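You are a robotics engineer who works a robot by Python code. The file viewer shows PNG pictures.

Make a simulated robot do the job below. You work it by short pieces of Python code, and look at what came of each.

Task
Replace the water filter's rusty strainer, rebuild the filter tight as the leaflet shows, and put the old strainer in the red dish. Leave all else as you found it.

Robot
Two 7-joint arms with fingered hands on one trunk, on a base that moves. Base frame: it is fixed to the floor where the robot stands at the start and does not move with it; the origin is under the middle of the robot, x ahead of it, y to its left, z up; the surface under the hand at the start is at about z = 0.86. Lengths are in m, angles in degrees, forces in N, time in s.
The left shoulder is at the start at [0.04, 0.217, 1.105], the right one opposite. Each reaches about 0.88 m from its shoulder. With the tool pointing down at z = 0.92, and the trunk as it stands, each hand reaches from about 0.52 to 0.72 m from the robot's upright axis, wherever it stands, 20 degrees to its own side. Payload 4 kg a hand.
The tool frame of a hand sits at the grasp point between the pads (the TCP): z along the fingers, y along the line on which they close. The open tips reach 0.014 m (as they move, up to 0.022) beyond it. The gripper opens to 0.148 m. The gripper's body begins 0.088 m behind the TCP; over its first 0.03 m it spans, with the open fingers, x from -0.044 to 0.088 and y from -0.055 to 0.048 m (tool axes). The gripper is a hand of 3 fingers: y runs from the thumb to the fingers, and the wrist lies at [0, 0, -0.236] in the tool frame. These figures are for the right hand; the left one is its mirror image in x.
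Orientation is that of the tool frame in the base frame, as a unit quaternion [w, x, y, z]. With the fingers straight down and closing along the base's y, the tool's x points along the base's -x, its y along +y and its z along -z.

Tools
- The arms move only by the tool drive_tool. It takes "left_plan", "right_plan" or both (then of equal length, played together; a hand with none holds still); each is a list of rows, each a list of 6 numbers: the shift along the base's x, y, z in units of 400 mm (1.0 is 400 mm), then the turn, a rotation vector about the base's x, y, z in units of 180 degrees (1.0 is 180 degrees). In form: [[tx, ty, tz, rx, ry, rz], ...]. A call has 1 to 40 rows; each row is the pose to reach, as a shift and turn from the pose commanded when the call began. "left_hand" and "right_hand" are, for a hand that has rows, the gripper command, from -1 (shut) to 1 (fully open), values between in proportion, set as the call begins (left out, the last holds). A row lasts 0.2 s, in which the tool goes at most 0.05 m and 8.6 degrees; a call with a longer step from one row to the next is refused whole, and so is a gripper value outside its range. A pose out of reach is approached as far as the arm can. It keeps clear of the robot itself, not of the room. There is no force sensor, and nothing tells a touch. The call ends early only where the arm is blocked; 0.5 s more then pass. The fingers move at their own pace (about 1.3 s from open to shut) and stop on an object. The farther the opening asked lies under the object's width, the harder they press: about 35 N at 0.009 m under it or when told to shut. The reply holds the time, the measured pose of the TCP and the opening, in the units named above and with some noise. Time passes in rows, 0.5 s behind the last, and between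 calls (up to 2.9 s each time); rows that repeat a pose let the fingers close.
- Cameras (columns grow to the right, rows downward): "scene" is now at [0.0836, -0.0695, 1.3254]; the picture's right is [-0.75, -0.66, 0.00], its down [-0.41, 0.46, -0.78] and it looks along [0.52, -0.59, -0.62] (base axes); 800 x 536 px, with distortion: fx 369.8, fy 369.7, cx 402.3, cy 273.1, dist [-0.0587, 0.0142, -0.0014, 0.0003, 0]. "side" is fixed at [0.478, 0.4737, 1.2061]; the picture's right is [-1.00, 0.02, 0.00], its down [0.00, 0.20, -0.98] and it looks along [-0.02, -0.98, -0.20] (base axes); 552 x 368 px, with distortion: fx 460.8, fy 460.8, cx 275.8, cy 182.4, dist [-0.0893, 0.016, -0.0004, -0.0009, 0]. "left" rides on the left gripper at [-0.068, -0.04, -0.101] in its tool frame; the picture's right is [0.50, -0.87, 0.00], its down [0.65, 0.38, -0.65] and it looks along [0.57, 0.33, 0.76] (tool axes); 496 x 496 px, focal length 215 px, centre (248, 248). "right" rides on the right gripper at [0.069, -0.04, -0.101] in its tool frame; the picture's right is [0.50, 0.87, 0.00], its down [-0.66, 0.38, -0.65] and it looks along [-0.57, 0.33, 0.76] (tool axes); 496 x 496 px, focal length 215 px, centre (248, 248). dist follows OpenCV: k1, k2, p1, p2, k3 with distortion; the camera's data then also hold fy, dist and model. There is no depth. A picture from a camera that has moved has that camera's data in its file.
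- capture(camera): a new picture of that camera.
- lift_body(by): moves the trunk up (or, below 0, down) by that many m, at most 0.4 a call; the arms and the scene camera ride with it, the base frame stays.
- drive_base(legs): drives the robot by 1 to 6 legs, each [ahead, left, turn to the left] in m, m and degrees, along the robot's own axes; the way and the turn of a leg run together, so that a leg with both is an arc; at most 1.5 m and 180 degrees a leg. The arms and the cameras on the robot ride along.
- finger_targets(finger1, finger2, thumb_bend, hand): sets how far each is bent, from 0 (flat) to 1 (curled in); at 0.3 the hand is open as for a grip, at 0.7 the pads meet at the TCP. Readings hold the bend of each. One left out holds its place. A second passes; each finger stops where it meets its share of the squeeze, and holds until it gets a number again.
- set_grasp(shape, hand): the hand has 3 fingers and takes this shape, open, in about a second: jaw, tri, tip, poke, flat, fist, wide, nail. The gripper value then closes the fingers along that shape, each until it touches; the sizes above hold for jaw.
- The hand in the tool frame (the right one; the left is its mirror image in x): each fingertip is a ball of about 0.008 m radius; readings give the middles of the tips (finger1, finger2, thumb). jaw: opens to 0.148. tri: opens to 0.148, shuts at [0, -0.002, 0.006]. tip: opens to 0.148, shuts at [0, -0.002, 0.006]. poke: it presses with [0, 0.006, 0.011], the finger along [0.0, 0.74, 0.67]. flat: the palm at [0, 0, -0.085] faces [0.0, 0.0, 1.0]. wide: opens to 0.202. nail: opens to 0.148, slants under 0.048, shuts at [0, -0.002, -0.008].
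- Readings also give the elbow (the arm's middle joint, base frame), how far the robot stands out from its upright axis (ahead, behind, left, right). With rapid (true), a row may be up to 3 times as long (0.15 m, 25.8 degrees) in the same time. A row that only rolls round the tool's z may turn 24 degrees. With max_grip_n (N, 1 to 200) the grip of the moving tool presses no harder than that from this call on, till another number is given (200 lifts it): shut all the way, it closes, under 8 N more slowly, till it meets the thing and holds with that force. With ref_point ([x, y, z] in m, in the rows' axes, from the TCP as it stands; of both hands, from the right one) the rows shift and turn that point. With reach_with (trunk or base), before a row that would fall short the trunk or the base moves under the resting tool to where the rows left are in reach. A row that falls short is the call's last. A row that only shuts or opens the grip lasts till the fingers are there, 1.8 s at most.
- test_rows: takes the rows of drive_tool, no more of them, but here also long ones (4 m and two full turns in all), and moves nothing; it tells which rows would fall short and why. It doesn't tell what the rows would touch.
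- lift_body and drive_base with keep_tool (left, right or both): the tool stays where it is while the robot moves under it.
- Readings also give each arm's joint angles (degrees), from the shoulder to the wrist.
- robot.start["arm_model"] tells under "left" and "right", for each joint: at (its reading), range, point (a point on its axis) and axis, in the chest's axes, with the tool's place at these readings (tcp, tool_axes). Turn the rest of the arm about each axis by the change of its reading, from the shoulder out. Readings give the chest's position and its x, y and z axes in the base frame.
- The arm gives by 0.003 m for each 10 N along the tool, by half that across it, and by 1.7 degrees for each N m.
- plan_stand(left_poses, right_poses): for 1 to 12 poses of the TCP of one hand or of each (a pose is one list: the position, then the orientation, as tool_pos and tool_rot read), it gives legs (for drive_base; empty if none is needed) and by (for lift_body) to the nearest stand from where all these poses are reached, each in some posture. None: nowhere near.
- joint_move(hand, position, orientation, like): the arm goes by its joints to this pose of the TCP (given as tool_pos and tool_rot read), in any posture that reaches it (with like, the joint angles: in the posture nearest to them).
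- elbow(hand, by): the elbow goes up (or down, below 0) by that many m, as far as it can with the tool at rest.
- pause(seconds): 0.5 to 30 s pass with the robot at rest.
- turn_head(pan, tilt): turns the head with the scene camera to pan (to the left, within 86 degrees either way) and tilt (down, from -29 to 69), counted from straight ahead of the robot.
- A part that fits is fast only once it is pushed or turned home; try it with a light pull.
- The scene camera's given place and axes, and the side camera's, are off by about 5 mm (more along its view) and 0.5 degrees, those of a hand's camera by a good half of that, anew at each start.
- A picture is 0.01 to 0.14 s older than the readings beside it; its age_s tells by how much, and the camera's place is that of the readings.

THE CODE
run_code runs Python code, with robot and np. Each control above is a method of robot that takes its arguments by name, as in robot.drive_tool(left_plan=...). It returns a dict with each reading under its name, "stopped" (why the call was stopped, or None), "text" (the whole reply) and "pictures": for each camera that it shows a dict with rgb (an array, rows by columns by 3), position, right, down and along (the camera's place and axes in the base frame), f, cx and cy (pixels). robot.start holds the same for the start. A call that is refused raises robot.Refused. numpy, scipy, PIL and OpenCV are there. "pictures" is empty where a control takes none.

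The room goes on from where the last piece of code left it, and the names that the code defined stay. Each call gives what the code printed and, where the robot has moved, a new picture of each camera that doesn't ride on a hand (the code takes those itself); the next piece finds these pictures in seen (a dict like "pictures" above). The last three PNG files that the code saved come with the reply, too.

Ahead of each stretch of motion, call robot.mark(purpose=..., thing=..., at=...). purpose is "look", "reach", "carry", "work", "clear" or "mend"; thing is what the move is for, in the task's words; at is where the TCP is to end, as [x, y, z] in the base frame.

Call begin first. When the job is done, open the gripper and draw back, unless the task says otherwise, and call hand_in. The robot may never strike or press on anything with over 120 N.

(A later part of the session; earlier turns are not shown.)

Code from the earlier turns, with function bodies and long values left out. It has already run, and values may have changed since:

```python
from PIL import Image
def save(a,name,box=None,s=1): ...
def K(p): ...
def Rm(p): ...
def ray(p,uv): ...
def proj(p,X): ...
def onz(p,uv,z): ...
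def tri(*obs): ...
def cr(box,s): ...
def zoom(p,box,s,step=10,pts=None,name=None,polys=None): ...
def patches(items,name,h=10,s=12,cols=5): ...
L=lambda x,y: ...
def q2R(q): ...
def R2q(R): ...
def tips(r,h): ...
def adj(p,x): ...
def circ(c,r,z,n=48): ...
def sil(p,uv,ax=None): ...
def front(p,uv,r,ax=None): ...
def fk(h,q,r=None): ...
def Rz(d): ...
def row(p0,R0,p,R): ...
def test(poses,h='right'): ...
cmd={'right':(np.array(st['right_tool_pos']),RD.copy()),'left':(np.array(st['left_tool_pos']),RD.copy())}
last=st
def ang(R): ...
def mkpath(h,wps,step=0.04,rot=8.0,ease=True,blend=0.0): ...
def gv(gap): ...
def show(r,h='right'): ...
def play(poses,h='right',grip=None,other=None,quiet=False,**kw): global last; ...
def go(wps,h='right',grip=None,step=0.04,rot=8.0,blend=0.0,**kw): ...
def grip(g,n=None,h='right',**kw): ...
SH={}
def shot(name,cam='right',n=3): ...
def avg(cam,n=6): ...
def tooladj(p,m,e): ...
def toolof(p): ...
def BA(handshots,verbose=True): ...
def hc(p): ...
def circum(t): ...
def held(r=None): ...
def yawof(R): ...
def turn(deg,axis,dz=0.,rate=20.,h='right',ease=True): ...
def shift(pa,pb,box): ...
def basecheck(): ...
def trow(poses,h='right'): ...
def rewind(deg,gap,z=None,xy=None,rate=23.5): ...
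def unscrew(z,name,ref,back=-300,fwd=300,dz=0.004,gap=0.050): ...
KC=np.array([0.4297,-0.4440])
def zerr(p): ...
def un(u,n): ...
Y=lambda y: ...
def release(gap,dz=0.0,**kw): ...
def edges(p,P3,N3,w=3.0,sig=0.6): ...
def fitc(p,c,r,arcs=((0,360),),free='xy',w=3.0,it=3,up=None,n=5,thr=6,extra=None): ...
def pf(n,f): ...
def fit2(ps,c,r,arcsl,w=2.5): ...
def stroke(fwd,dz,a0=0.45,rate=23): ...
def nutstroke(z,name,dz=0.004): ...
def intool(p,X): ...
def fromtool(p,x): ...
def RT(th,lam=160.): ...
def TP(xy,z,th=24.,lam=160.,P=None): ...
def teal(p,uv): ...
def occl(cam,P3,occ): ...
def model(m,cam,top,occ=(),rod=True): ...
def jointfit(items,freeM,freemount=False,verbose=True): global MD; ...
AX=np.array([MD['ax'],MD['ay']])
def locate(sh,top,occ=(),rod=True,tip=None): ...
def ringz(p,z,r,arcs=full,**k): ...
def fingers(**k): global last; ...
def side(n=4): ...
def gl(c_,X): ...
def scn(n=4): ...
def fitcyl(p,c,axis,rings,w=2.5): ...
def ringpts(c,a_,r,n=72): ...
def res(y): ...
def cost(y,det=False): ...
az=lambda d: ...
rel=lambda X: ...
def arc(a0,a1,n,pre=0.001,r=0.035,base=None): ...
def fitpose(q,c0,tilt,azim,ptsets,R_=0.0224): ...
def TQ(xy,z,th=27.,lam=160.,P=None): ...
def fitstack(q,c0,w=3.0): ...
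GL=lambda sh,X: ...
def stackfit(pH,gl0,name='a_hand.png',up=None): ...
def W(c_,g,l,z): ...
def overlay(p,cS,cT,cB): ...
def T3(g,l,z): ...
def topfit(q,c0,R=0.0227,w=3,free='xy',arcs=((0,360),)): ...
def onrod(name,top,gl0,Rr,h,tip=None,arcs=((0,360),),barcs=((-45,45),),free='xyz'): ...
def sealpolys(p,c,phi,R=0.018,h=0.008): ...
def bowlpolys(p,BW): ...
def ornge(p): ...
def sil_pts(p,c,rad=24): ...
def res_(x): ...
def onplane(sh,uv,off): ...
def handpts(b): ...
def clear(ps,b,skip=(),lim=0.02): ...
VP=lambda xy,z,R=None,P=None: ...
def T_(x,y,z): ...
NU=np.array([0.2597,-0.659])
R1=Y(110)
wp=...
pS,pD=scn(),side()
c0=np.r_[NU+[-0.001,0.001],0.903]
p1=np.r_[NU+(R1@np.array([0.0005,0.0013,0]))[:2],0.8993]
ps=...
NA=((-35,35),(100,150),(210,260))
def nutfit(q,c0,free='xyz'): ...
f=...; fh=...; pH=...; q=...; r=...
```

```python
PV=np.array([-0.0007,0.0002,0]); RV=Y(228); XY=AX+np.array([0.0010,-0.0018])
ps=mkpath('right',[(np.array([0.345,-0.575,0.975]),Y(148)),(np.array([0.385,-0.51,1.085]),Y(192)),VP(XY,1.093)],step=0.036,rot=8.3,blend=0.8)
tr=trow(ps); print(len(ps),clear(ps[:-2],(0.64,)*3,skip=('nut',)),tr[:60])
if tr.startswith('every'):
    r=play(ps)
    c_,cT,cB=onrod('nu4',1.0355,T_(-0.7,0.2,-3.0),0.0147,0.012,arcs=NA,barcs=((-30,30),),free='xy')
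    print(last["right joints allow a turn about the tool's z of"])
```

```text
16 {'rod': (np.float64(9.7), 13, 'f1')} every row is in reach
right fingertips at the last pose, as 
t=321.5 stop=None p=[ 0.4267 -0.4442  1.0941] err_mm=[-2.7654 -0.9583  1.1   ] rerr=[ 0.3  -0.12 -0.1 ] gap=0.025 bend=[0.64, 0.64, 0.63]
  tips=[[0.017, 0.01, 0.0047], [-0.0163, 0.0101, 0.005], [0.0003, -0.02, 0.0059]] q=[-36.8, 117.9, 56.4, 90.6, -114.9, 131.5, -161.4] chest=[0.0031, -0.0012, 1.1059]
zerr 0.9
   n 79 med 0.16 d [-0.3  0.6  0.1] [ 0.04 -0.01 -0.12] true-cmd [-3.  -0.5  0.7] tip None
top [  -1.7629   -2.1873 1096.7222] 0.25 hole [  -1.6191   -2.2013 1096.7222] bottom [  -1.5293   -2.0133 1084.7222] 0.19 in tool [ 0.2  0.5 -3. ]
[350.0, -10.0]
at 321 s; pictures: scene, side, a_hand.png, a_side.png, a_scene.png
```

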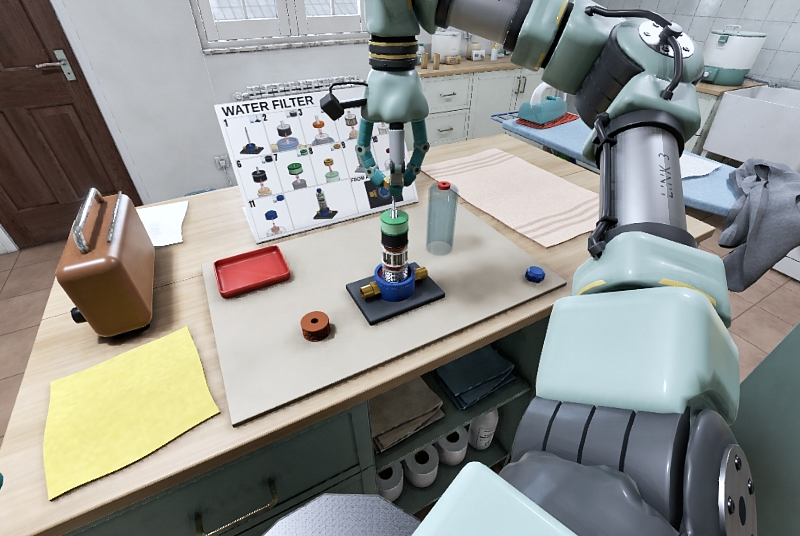

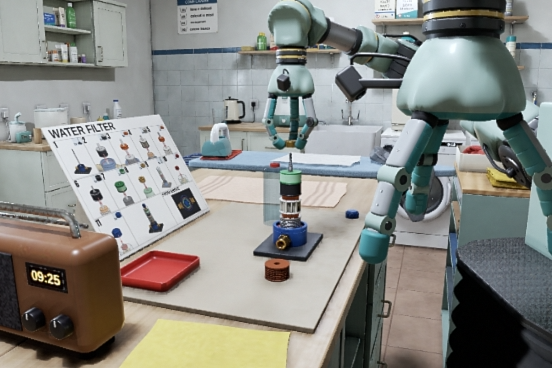

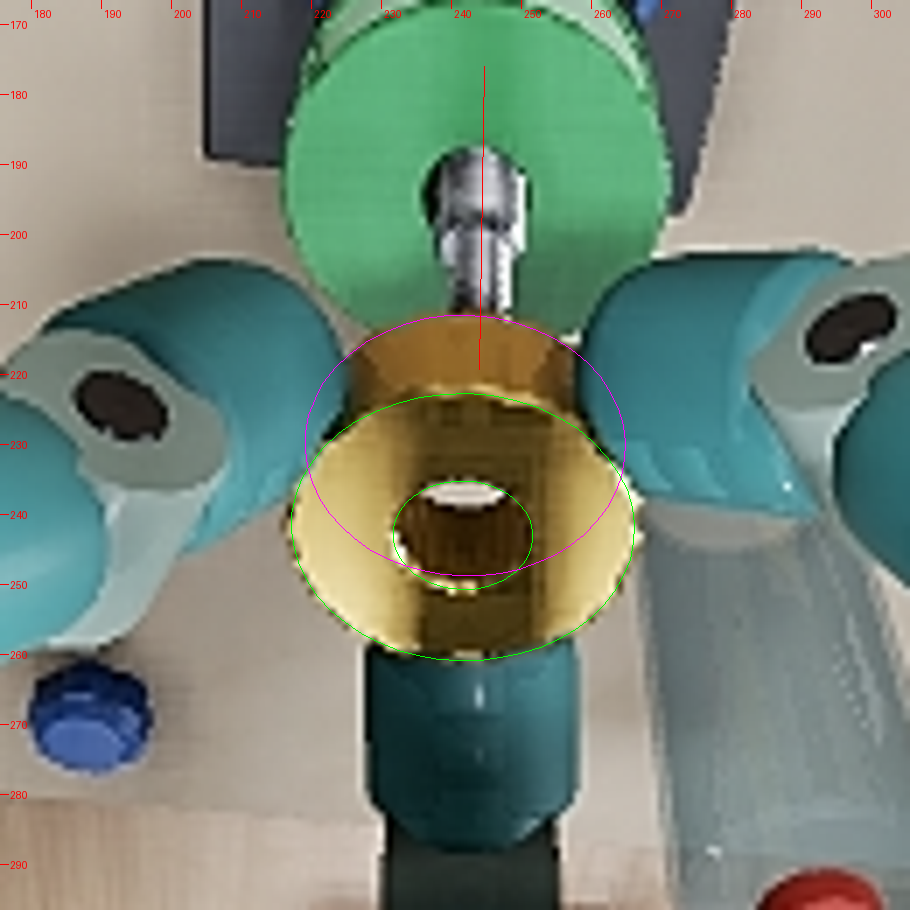

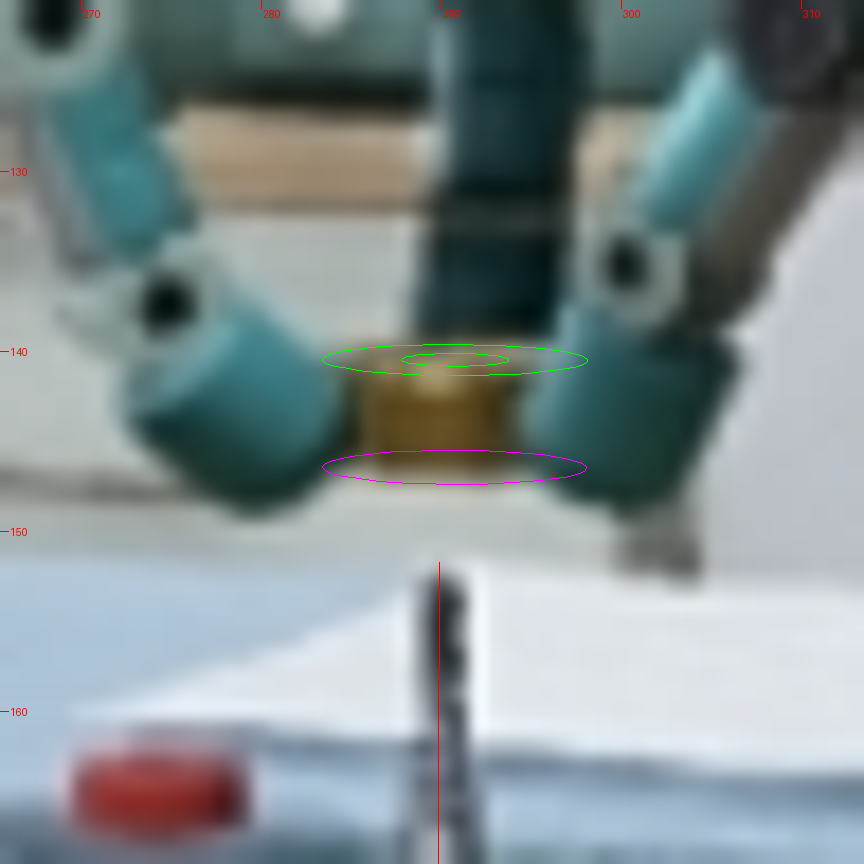

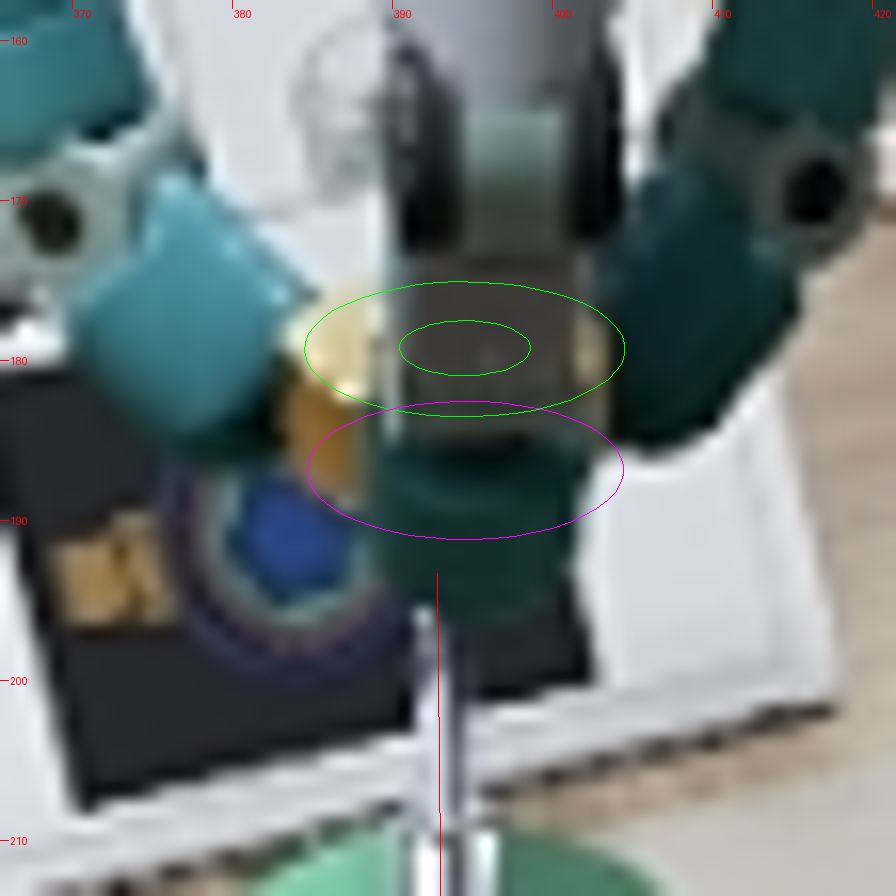

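```python
XY=XY+np.array([0.0003,0.0010])
r=go([VP(XY,1.087)+(0.005,),VP(XY,1.0605)+(0.008,)])
c_,cT,cB=onrod('nu5',1.0355,T_(-0.7,0.2,-3.0),0.0147,0.012,arcs=((-35,35),(100,145),(215,260)),barcs=((-30,30),),free='xy')
```

```text
t=323.2 stop=None p=[ 0.4287 -0.4417  1.0612] err_mm=[-1.0654  0.5417  0.7   ] rerr=[ 0.3  -0.12 -0.35] gap=0.0251 bend=[0.64, 0.64, 0.63]
  tips=[[0.017, 0.01, 0.0047], [-0.0179, 0.0089, 0.0047], [0.0003, -0.02, 0.0059]] q=[-40.1, 115.5, 57.0, 94.5, -113.9, 126.5, -156.3] chest=[0.0031, -0.0012, 1.1059]
zerr 1.4
   n 82 med 0.18 d [-0.2 -0.2 -0.7] [ 0.03 -0.04  0.02] true-cmd [-2.5  0.8  1.2] tip None
top [  -0.9927    0.1516 1064.7306] 0.24 hole [  -1.0105    0.1507 1064.7306] bottom [  -0.8087    0.3845 1052.7306] 0.18 in tool [ 0.3  0.4 -3. ]
at 323 s; pictures: scene, side, a_hand.png, a_side.png, a_scene.png
```

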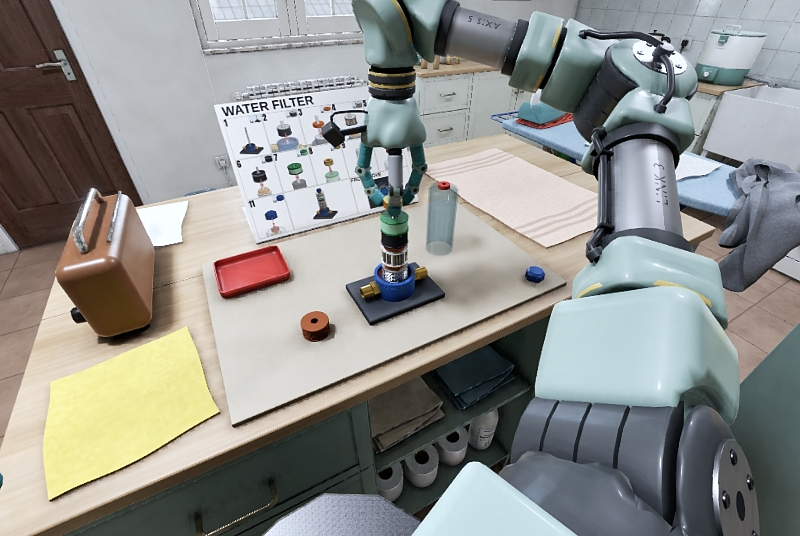

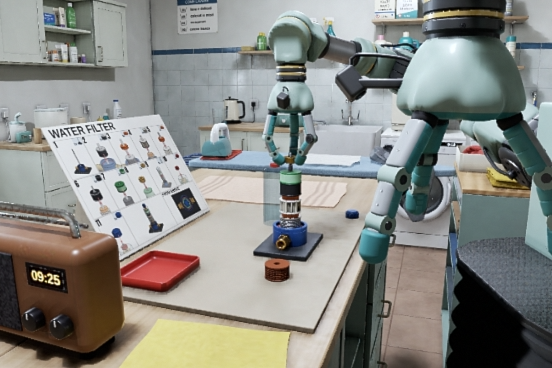

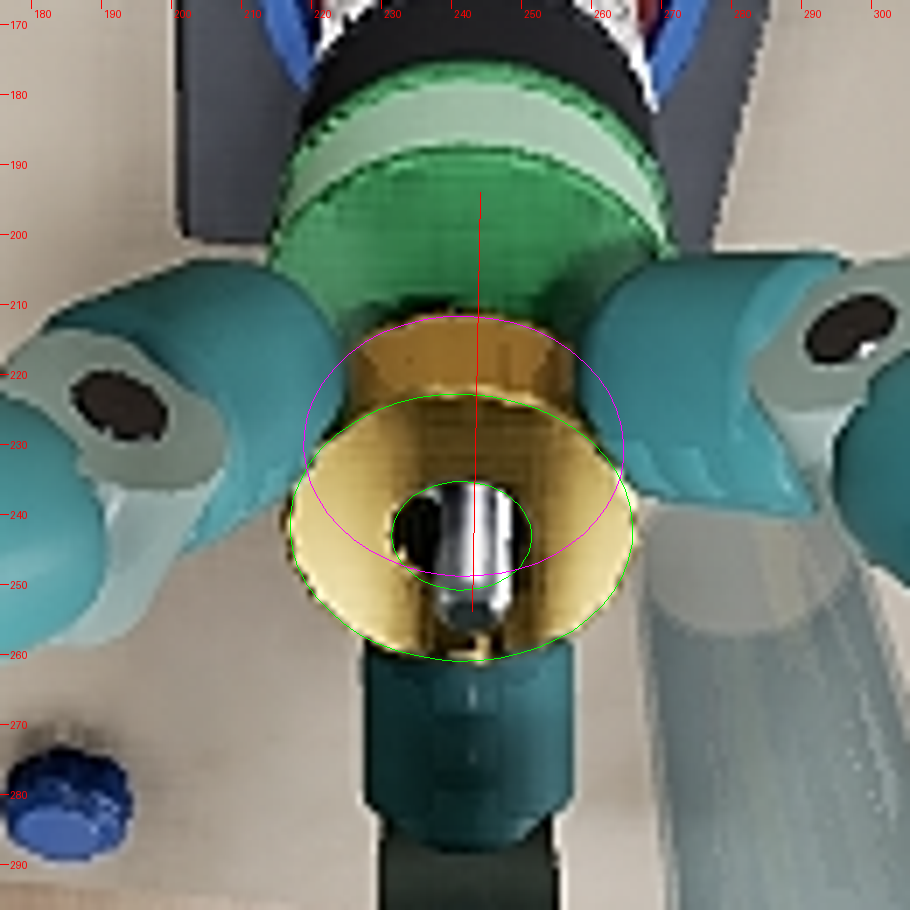

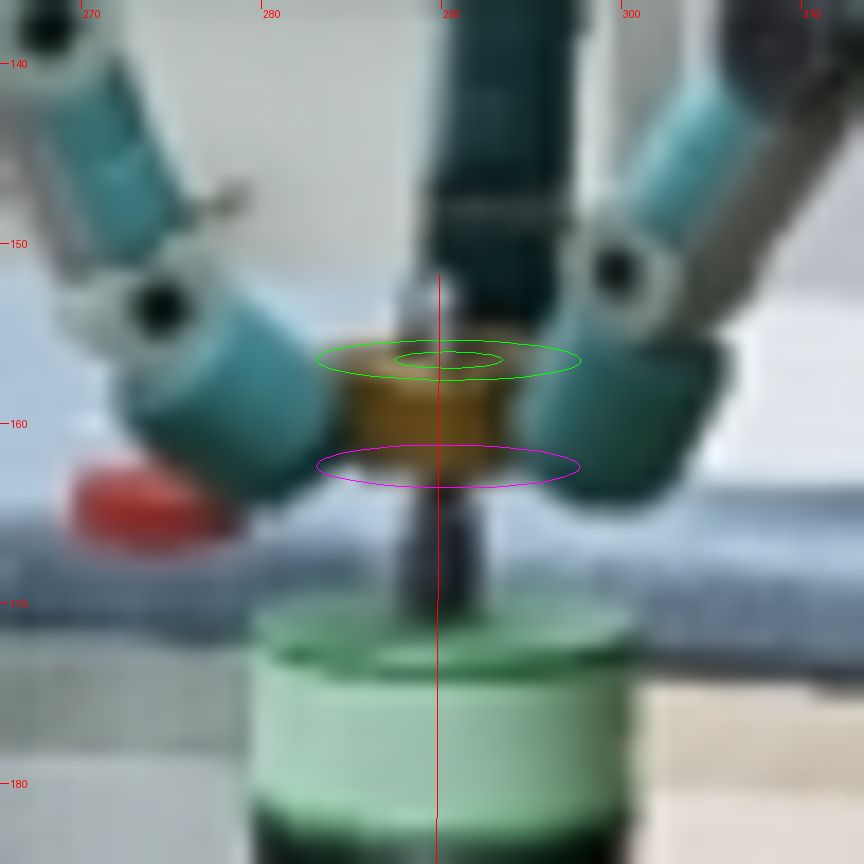

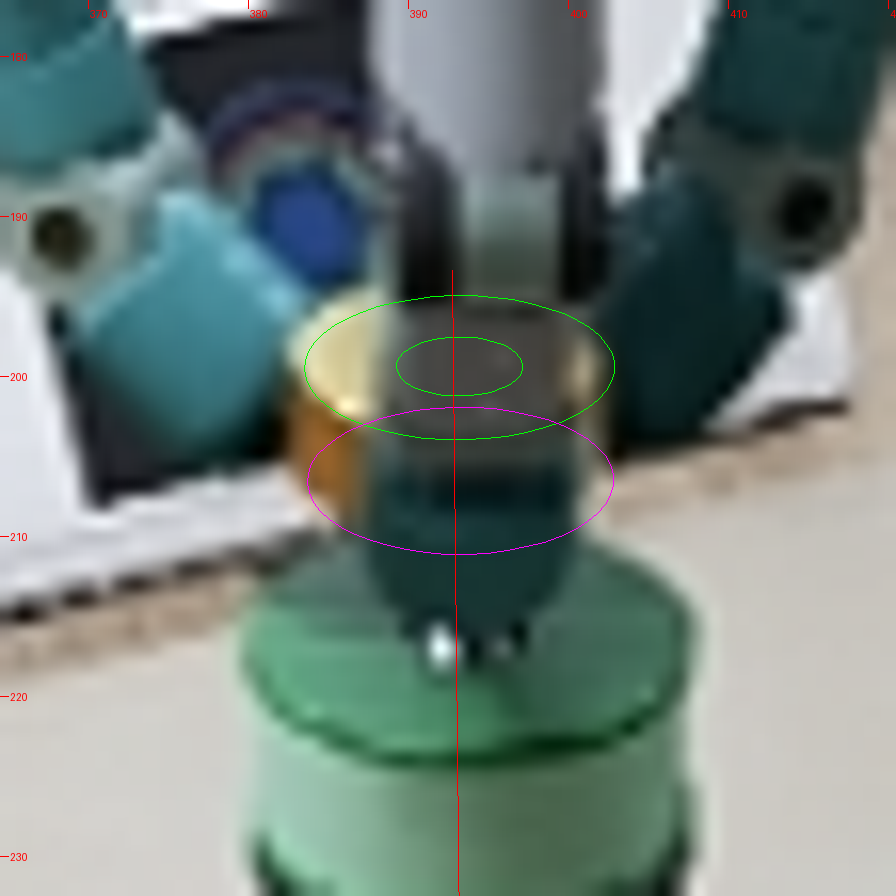

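```python
XY=XY+np.array([0.0008,-0.0008])
r=play([VP(XY,z) for z in (1.060,1.058,1.055,1.052,1.0495)])
c_,cT,cB=onrod('nu6',1.0355,T_(-0.7,0.2,-3.6),0.0147,0.012,arcs=((-35,35),(100,145),(215,260)),barcs=((-30,30),),free='xy')
print(shift(SH['nu5'],SH['nu6'],(226,208,256,228)))
```

```text
t=324.5 stop=None p=[ 0.429  -0.4438  1.0488] err_mm=[-1.5654 -0.7583 -0.7   ] rerr=[ 0.41 -0.07 -0.35] gap=0.0254 bend=[0.64, 0.64, 0.63]
  tips=[[0.017, 0.01, 0.0047], [-0.0179, 0.0089, 0.0047], [0.0003, -0.02, 0.0059]] q=[-42.5, 114.5, 58.7, 95.3, -114.8, 125.8, -155.6] chest=[0.0029, -0.0016, 1.1058]
zerr -0.0
   n 84 med 0.2 d [-0.3  0.5 -0. ] [ 0.05 -0.04  0.05] true-cmd [-2.6 -0.3  0.6] tip None
top [  -0.2949   -1.3458 1053.6497] 0.32 hole [  -0.2752   -1.5027 1053.6497] bottom [  -0.3874   -1.243  1041.6497] 0.11 in tool [ 0.1  0.2 -3.6]
[0.3  0.56]
at 325 s; pictures: scene, side, a_hand.png, a_side.png, a_scene.png
```

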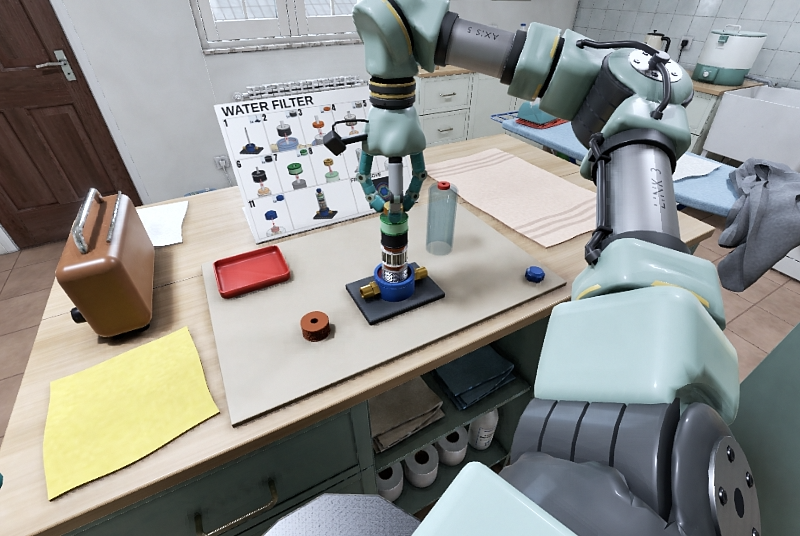

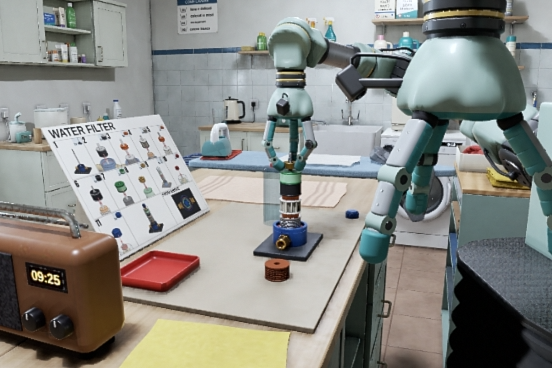

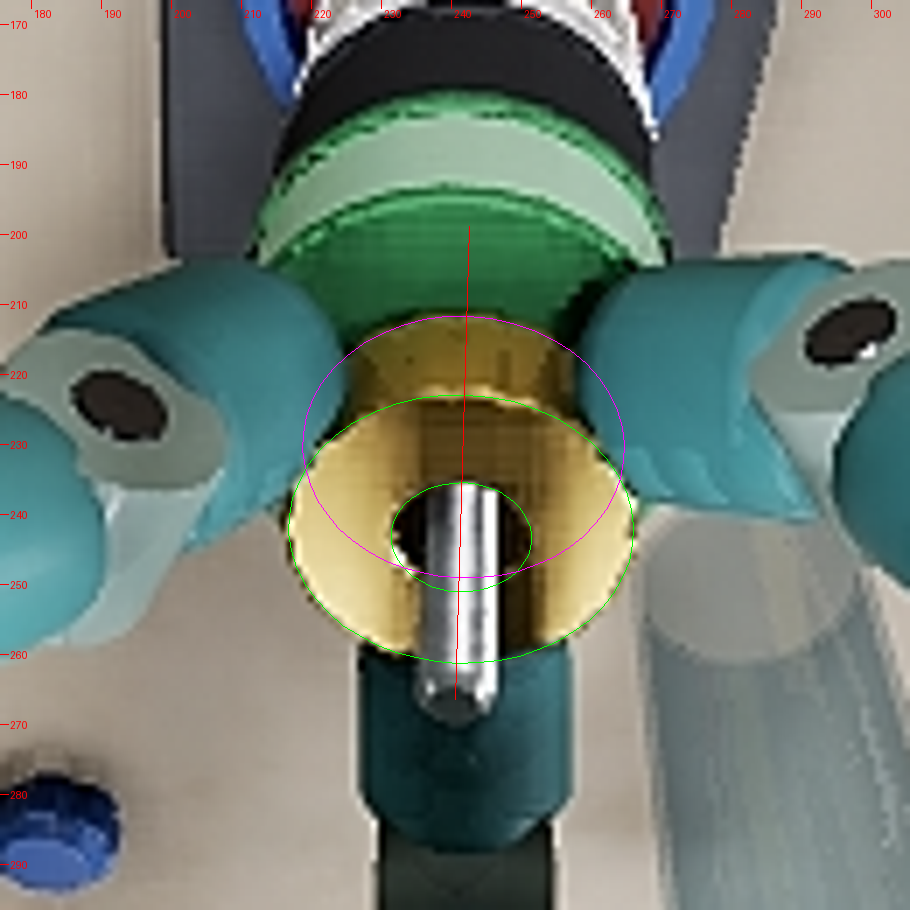

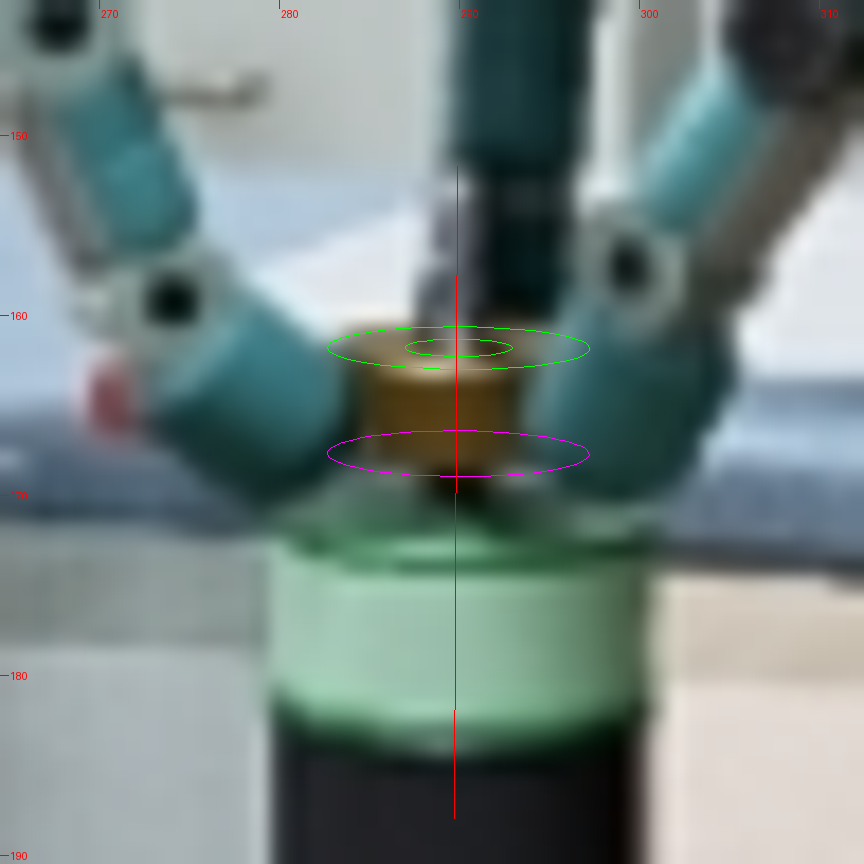

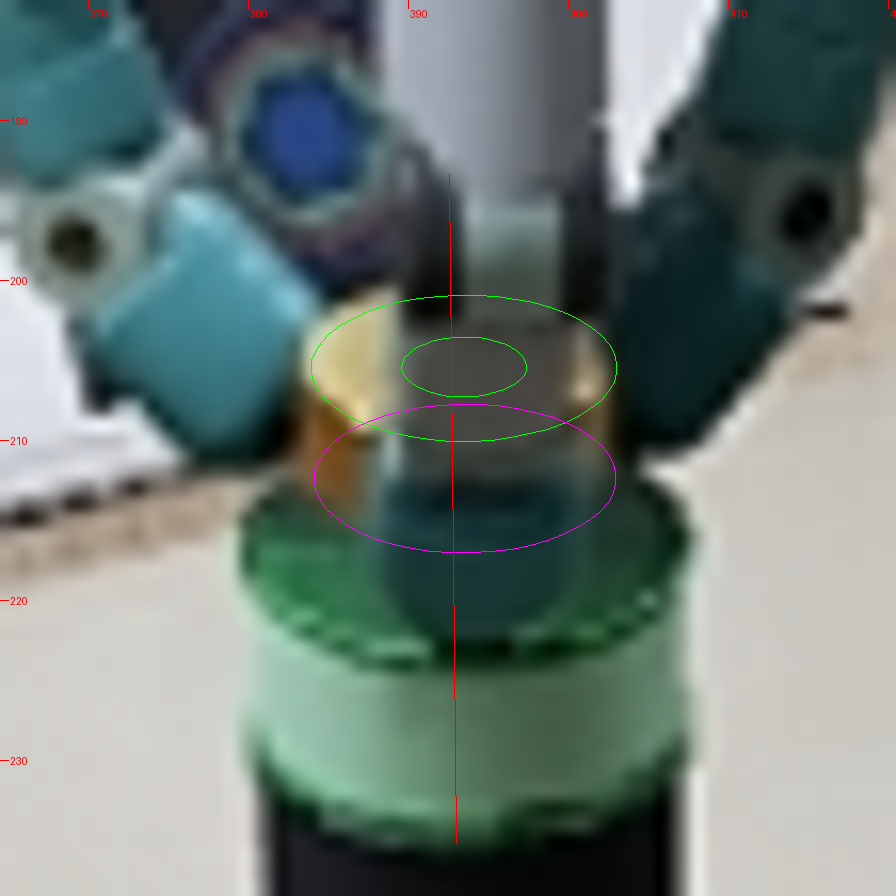

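```python
def nutz(name,z0,R=0.0147,arcs=((-35,35),(60,150),(210,300))):
    sh=SH[name]; c_=locate(sh,1.053)
    f=fitc(c_,np.r_[AX,z0],R,arcs=arcs,w=2.0,free='z'); f=fitc(c_,f['c'],R,arcs=arcs,w=1.5,free='z')
    fg=fitc(c_,np.r_[AX,1.0355],0.0226,arcs=((-45,45),),w=1.5,free='z')
    return c_,f,fg
out=[]
for nm,z0 in (('n2',1.0475),('n5',1.0475),('n8o',1.0485),('n9o',1.0495),('n10o',1.0505),('n11o',1.052)):
    c_,f,fg=nutz(nm,z0); print(nm,f['c'][2].round(4),round(f['med'],2),'green',fg['c'][2].round(4),'tcp',c_['t'][2].round(4))
    out.append(zoom(c_,(195,180,295,290),5,polys=[(f['poly'],(255,0,0)),(fg['poly'],(255,0,255))]))
o=Image.new('RGB',(1500,1100))
for i,im in enumerate(out): o.paste(im,((i%3)*500,(i//3)*550))
o.save('a_old.png')
```

```text
n 73 med 0.09 d [ 1.4 -0.  -0.2] [-0.04 -0.09  0.03] true-cmd [-1.1  1.1  1.2] tip None
n2 1.0477 0.5 green 1.034 tcp 1.0517
   n 73 med 0.12 d [ 0.8  0.9 -0.4] [0.07 0.01 0.06] true-cmd [-1.6  0.7  0.5] tip None
n5 1.0484 0.39 green 1.0353 tcp 1.0467
   n 71 med 0.13 d [ 0.3  0.5 -0.5] [ 0.07 -0.01  0.02] true-cmd [-1.8  0.5  1.1] tip None
n8o 1.0493 0.3 green 1.0359 tcp 1.0471
   n 70 med 0.1 d [ 0.2  0.8 -0.1] [0.08 0.04 0.01] true-cmd [-1.9 -0.2  0.4] tip None
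n9o 1.051 0.46 green 1.035 tcp 1.0472
   n 71 med 0.17 d [ 0.7  0.6 -0.4] [ 0.05 -0.04  0.16] true-cmd [-2.   1.3  0.4] tip None
n10o 1.0518 0.49 green 1.0347 tcp 1.0479
   n 73 med 0.16 d [ 0.9  0.2 -1.2] [0.   0.   0.18] true-cmd [-1.6  0.5  1. ] tip None
n11o 1.0533 0.33 green 1.0349 tcp 1.0496
at 325 s; pictures: a_old.png
```

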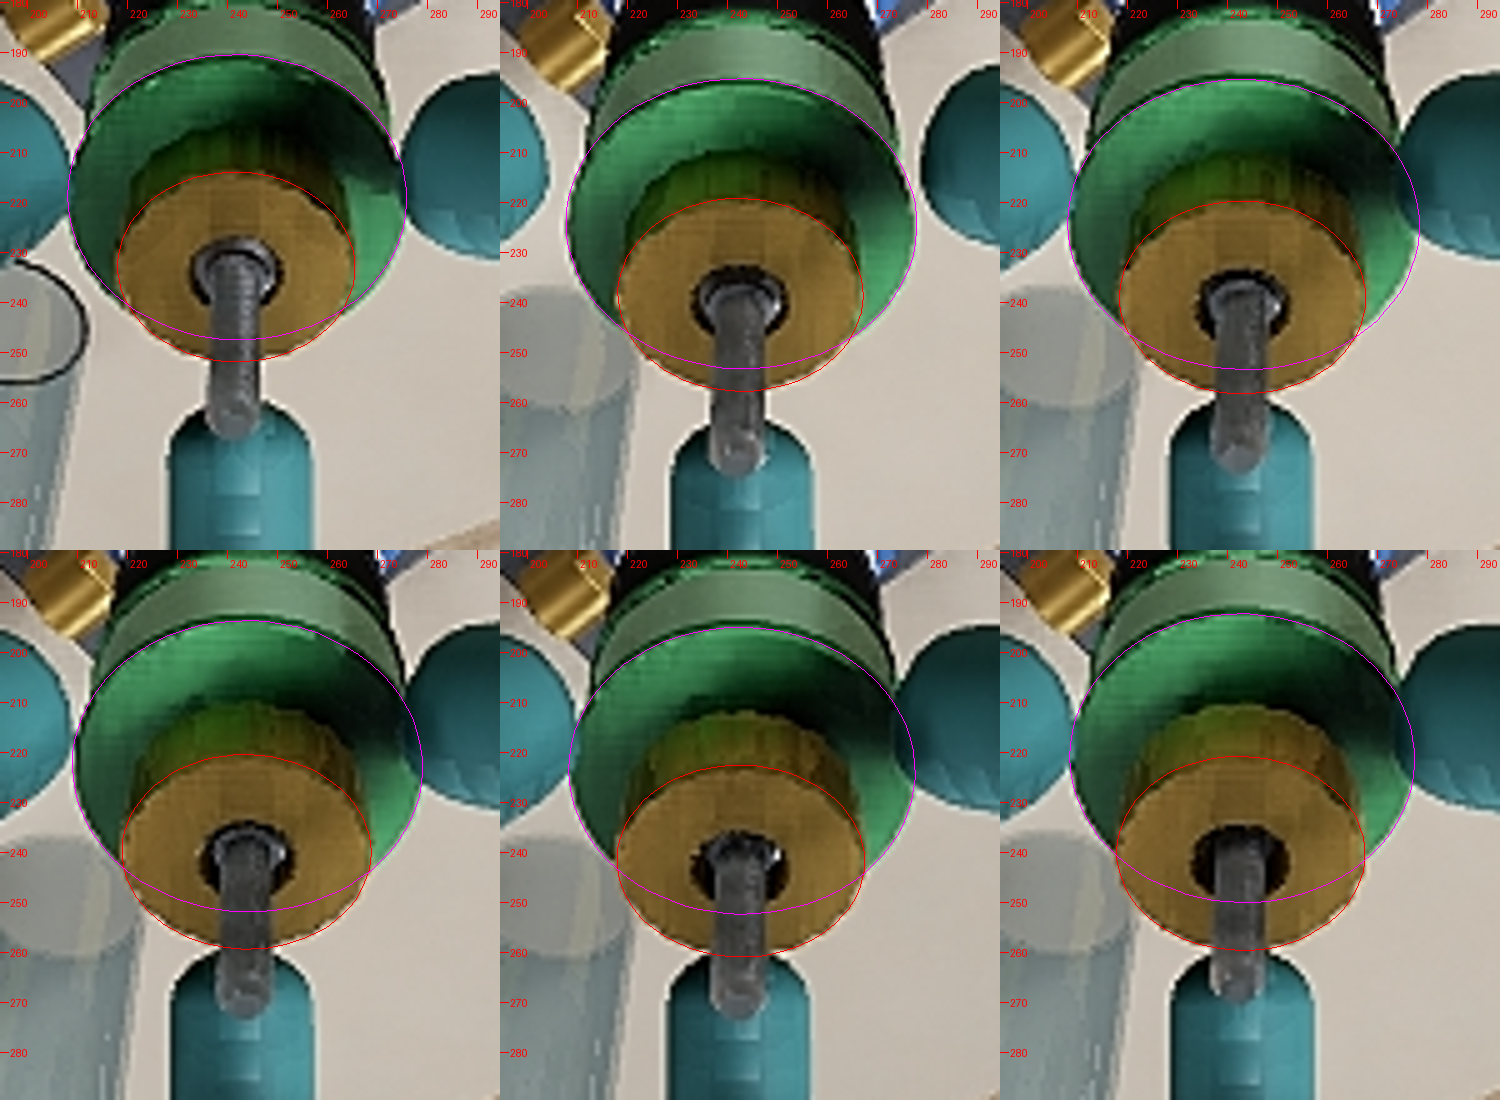

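```python
def axisxy(yaw): return np.array([np.interp(yaw,[-88,10,228],[0.4297,0.4294,0.4303]),np.interp(yaw,[-88,10,228],[-0.4430,-0.4438,-0.4430])])
def screw(y0,y1,z0,z1,P,rate=23.,lead=()):
    T=abs(y1-y0)/rate; e=min(1.0,T); n=max(1,int(np.ceil(T+e-1e-6))); u=np.arange(1,n+1)/n*(T+e)
    t=np.where(u<e,u*u/(2*e),np.where(u>T,T-(T+e-u)**2/(2*e),u-e/2))/T
    return list(lead)+[VP(axisxy(y0+(y1-y0)*f),z0+(z1-z0)*f,Y(y0+(y1-y0)*f),P) for f in t]
robot.mark(purpose='work',thing='brass nut',at=[*KC,1.046])
lead=[VP(axisxy(228),1.0482,Y(228),PV),VP(axisxy(228),1.0476,Y(225),PV),VP(axisxy(228),1.0475,Y(217),PV)]
r=play(screw(217,-86,1.0475,1.0463,PV,lead=lead),max_grip_n=22)
pH=shot('nu7'); print('zerr',zerr(pH))
c_,f,fg=nutz('nu7',1.0527,arcs=NA); print('nut top',f['c'][2].round(4),'green',fg['c'][2].round(4),'tcp',c_['t'][2].round(4))
zoom(c_,(190,170,300,290),8,name='a_hand.png',polys=[(f['poly'],(255,0,0)),(fg['poly'],(255,0,255))])
s_,d_=basecheck(); zoom(side(),(268,145,312,190),20,name='a_side.png')
```

```text
t=328.7 stop=None p=[ 0.4275 -0.4424  1.0482] err_mm=[-1.9455 -0.068   1.9   ] rerr=[-0.08 -0.08 -0.44] gap=0.0258 bend=[0.65, 0.63, 0.63]
  tips=[[0.0161, 0.0086, 0.0042], [-0.0178, 0.0101, 0.0056], [-0.0004, -0.0198, 0.0051]] q=[-50.8, 112.7, 70.7, 96.1, -122.8, 133.2, 155.9] chest=[0.0036, -0.0008, 1.1054]
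zerr 1.5295599082798539
   n 70 med 0.15 d [-0.6 -0.4 -0. ] [ 0.05 -0.05  0.05] true-cmd [-1.1  0.7  1.1] tip None
nut top 1.0522 green 1.0338 tcp 1.0474
base shift px side [ 0.32 -0.06] [ 0.19 -0.16] scene [0.88 0.42] [1.14 0.22] [0.79 0.13] ref [ 1.72 -0.38]
at 329 s; pictures: scene, side, a_hand.png, a_side.png
```

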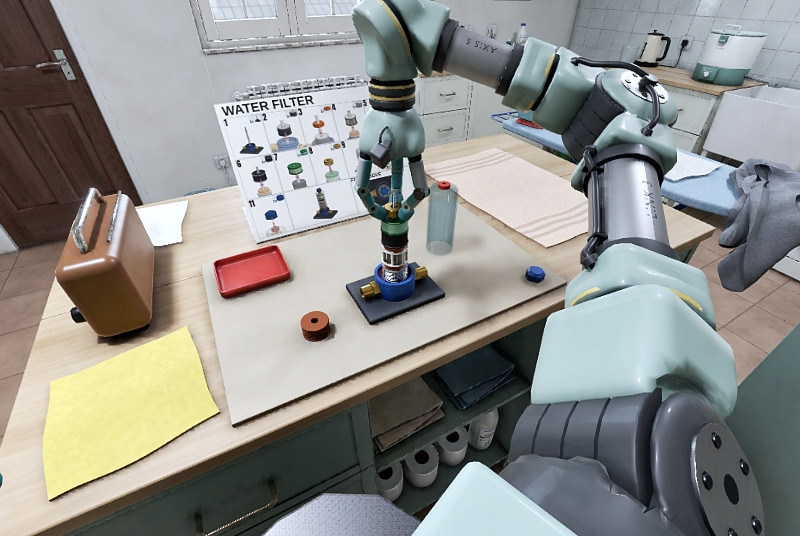

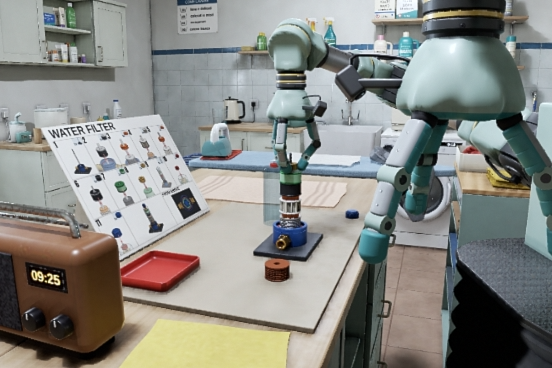

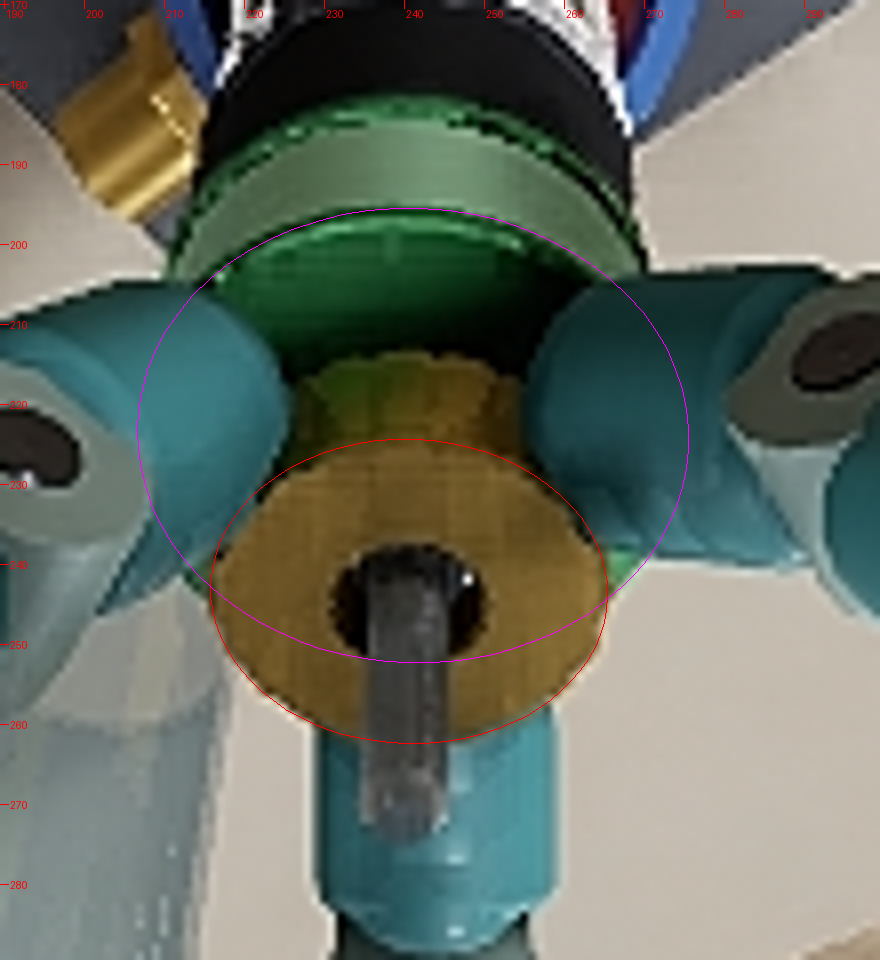

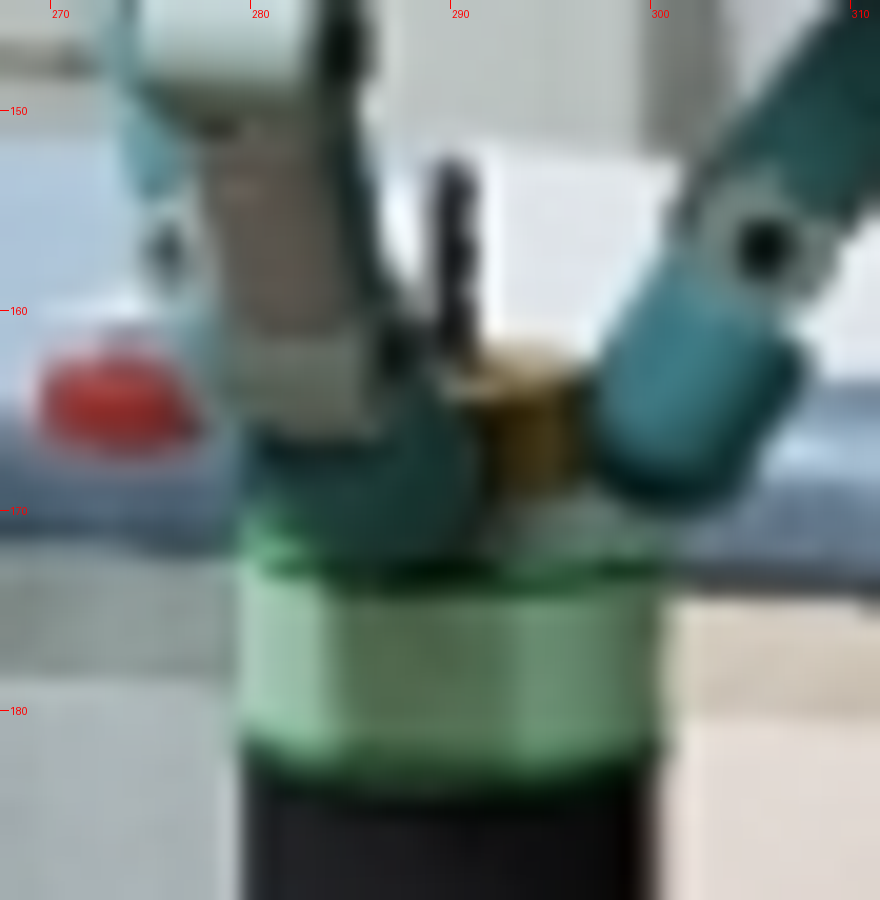

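```python
r=play([VP(axisxy(-86),1.0505,Y(-86),PV)])
pH=shot('nu8'); print('zerr',zerr(pH))
c_,f,fg=nutz('nu8',1.0527,arcs=NA); print('nut top',f['c'][2].round(4),'green',fg['c'][2].round(4),'tcp',c_['t'][2].round(4))
print('tip px',shift(SH['nu7'],pH,(232,262,248,278)),'nut px',shift(SH['nu7'],pH,(226,210,256,230)),'green px',shift(SH['nu7'],pH,(220,178,260,200)))
zoom(c_,(190,170,300,290),8,name='a_hand.png',polys=[(f['poly'],(255,0,0)),(fg['poly'],(255,0,255))])
s_,d_=basecheck()
```

```text
t=329.4 stop=None p=[ 0.4275 -0.442   1.0487] err_mm=[-1.9455  0.332  -1.8   ] rerr=[-0.01  0.16 -0.6 ] gap=0.0253 bend=[0.65, 0.63, 0.63]
  tips=[[0.014, 0.0101, 0.005], [-0.0175, 0.0087, 0.0057], [-0.0004, -0.0198, 0.0051]] q=[-50.5, 112.8, 70.6, 96.1, -122.8, 133.4, 155.9] chest=[0.0053, -0.0017, 1.1051]
zerr -1.69752651871935
   n 71 med 0.13 d [ 0.9  0.1 -0.8] [-0.01  0.01  0.04] true-cmd [-1.   1.2 -2.4] tip None
nut top 1.0526 green 1.035 tcp 1.0481
tip px [-0.64  0.13] nut px [-0.39  0.34] green px [-0.31  0.64]
base shift px side [ 0.3  -0.05] [ 0.22 -0.16] scene [1.18 0.17] [1.51 0.24] [1.19 0.1 ] ref [ 2.25 -0.46]
at 329 s; pictures: scene, side, a_hand.png
```

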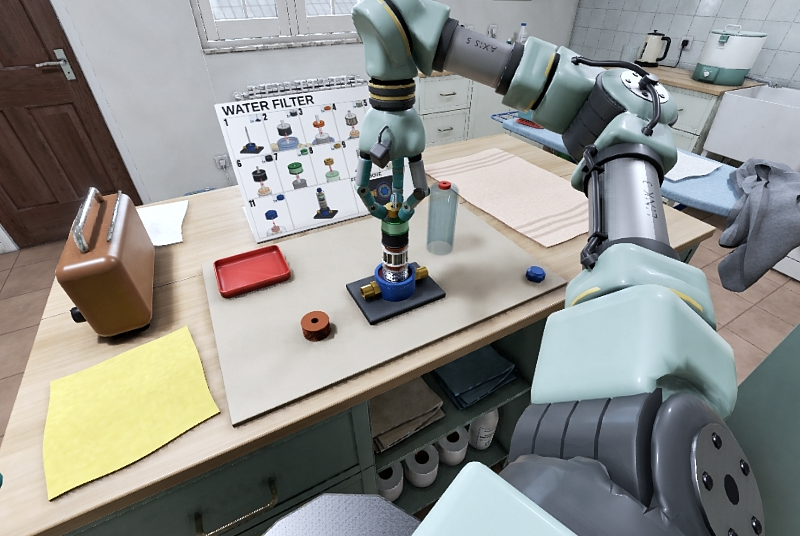

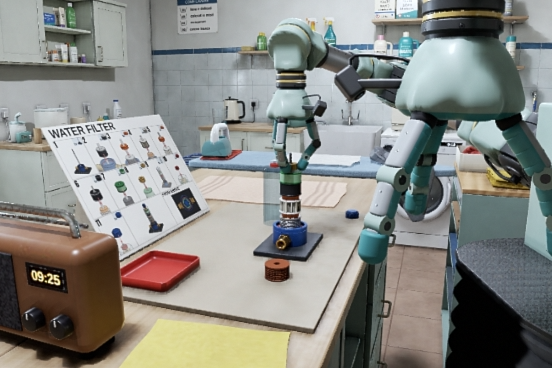

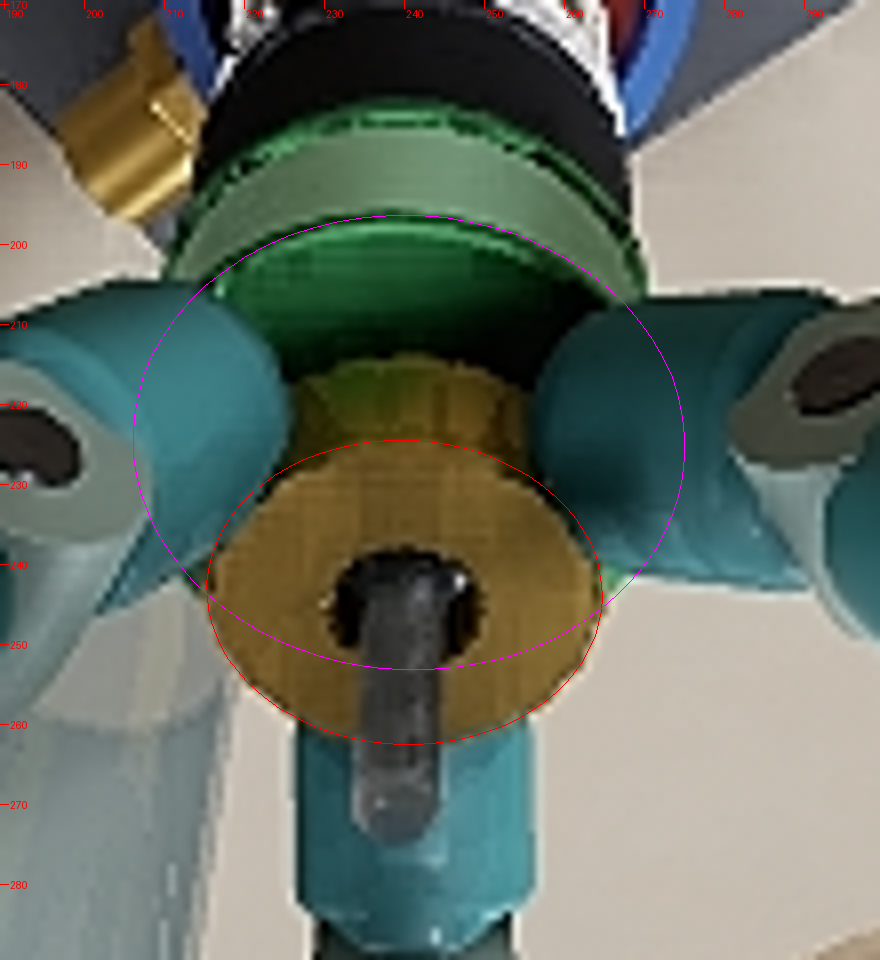

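```python
P0=np.array([-0.0003,0.0005,0])
def windback(y1,z,gap=0.044,P=P0):
    p0,R0_=cmd['right']; y0=yawof(R0_); y0=y0 if y0>-100 else y0+360
    ps=screw(y0,y1,z,z,P,rate=23.5)
    lead=[VP(axisxy(y0),z,Y(y0),P)]*2
    return play(lead+ps,grip=gv(gap),quiet=True)
def nutreport(name,z0):
    pH=shot(name); c_,f,fg=nutz(name,z0,arcs=NA); print(name,'zerr',round(zerr(pH),1),'nut top',f['c'][2].round(4),'tcp',c_['t'][2].round(4)); basecheck()
    return zoom(c_,(190,170,300,290),6,polys=[(f['poly'],(255,0,0))])
ims=[]; TOT=314
for k_,(z0,z1,zt) in enumerate(((1.048,1.0467,1.0512),(1.047,1.046,1.0499))):
    windback(233,z0)
    r=grip(-1,n=22,quiet=True); print('gap',r['right_finger_gap'])
    r=play(screw(233,-86,z0,z1,P0)); TOT+=319
    ims.append(nutreport('nu%d'%(9+k_),zt))
o=Image.new('RGB',(1320,720)); [o.paste(im,(i*660,0)) for i,im in enumerate(ims)]; o.save('a_hand.png'); print(TOT)
```

```text
gap 0.0244
t=338.3 stop=None p=[ 0.4288 -0.4419  1.0463] err_mm=[-0.3742  0.8519 -0.4   ] rerr=[ 0.24  0.09 -0.19] gap=0.0239 bend=[0.67, 0.64, 0.64]
  tips=[[0.0131, 0.0085, 0.0042], [-0.0173, 0.009, 0.0052], [-0.0002, -0.0177, 0.0047]] q=[-49.7, 112.9, 69.2, 95.9, -121.7, 132.4, 155.9] chest=[0.0044, -0.0025, 1.1024]
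   n 66 med 0.18 d [-0.2 -0.  -0.5] [-0.04  0.07  0.16] true-cmd [-1.3  1.8 -0.7] tip None
nu9 zerr -0.3 nut top 1.0512 tcp 1.046
base shift px side [ 0.32 -0.07] [ 0.24 -0.17] scene [ 0.99 -0.67] [ 1.38 -0.7 ] [ 1.08 -0.62] ref [ 1.53 -1.56]
gap 0.0255
t=348.2 stop=None p=[ 0.4285 -0.4417  1.045 ] err_mm=[-0.6742  1.0519 -1.    ] rerr=[-0.08  0.08 -0.11] gap=0.0247 bend=[0.67, 0.66, 0.64]
  tips=[[0.0124, 0.0072, 0.0039], [-0.0148, 0.0111, 0.004], [0.0004, -0.0161, 0.0044]] q=[-50.5, 112.7, 70.2, 96.4, -122.4, 132.7, 156.0] chest=[0.0049, -0.002, 1.1041]
   n 66 med 0.11 d [ 0.3  0.5 -0.9] [ 0.08 -0.02  0.1 ] true-cmd [-0.5  0.6 -0.1] tip None
nu10 zerr -0.1 nut top 1.0507 tcp 1.0459
base shift px side [ 0.33 -0.04] [ 0.21 -0.16] scene [1.09 0.26] [1.44 0.2 ] [1.1  0.11] ref [ 1.78 -0.47]
952
at 348 s; pictures: scene, side, a_hand.png
```

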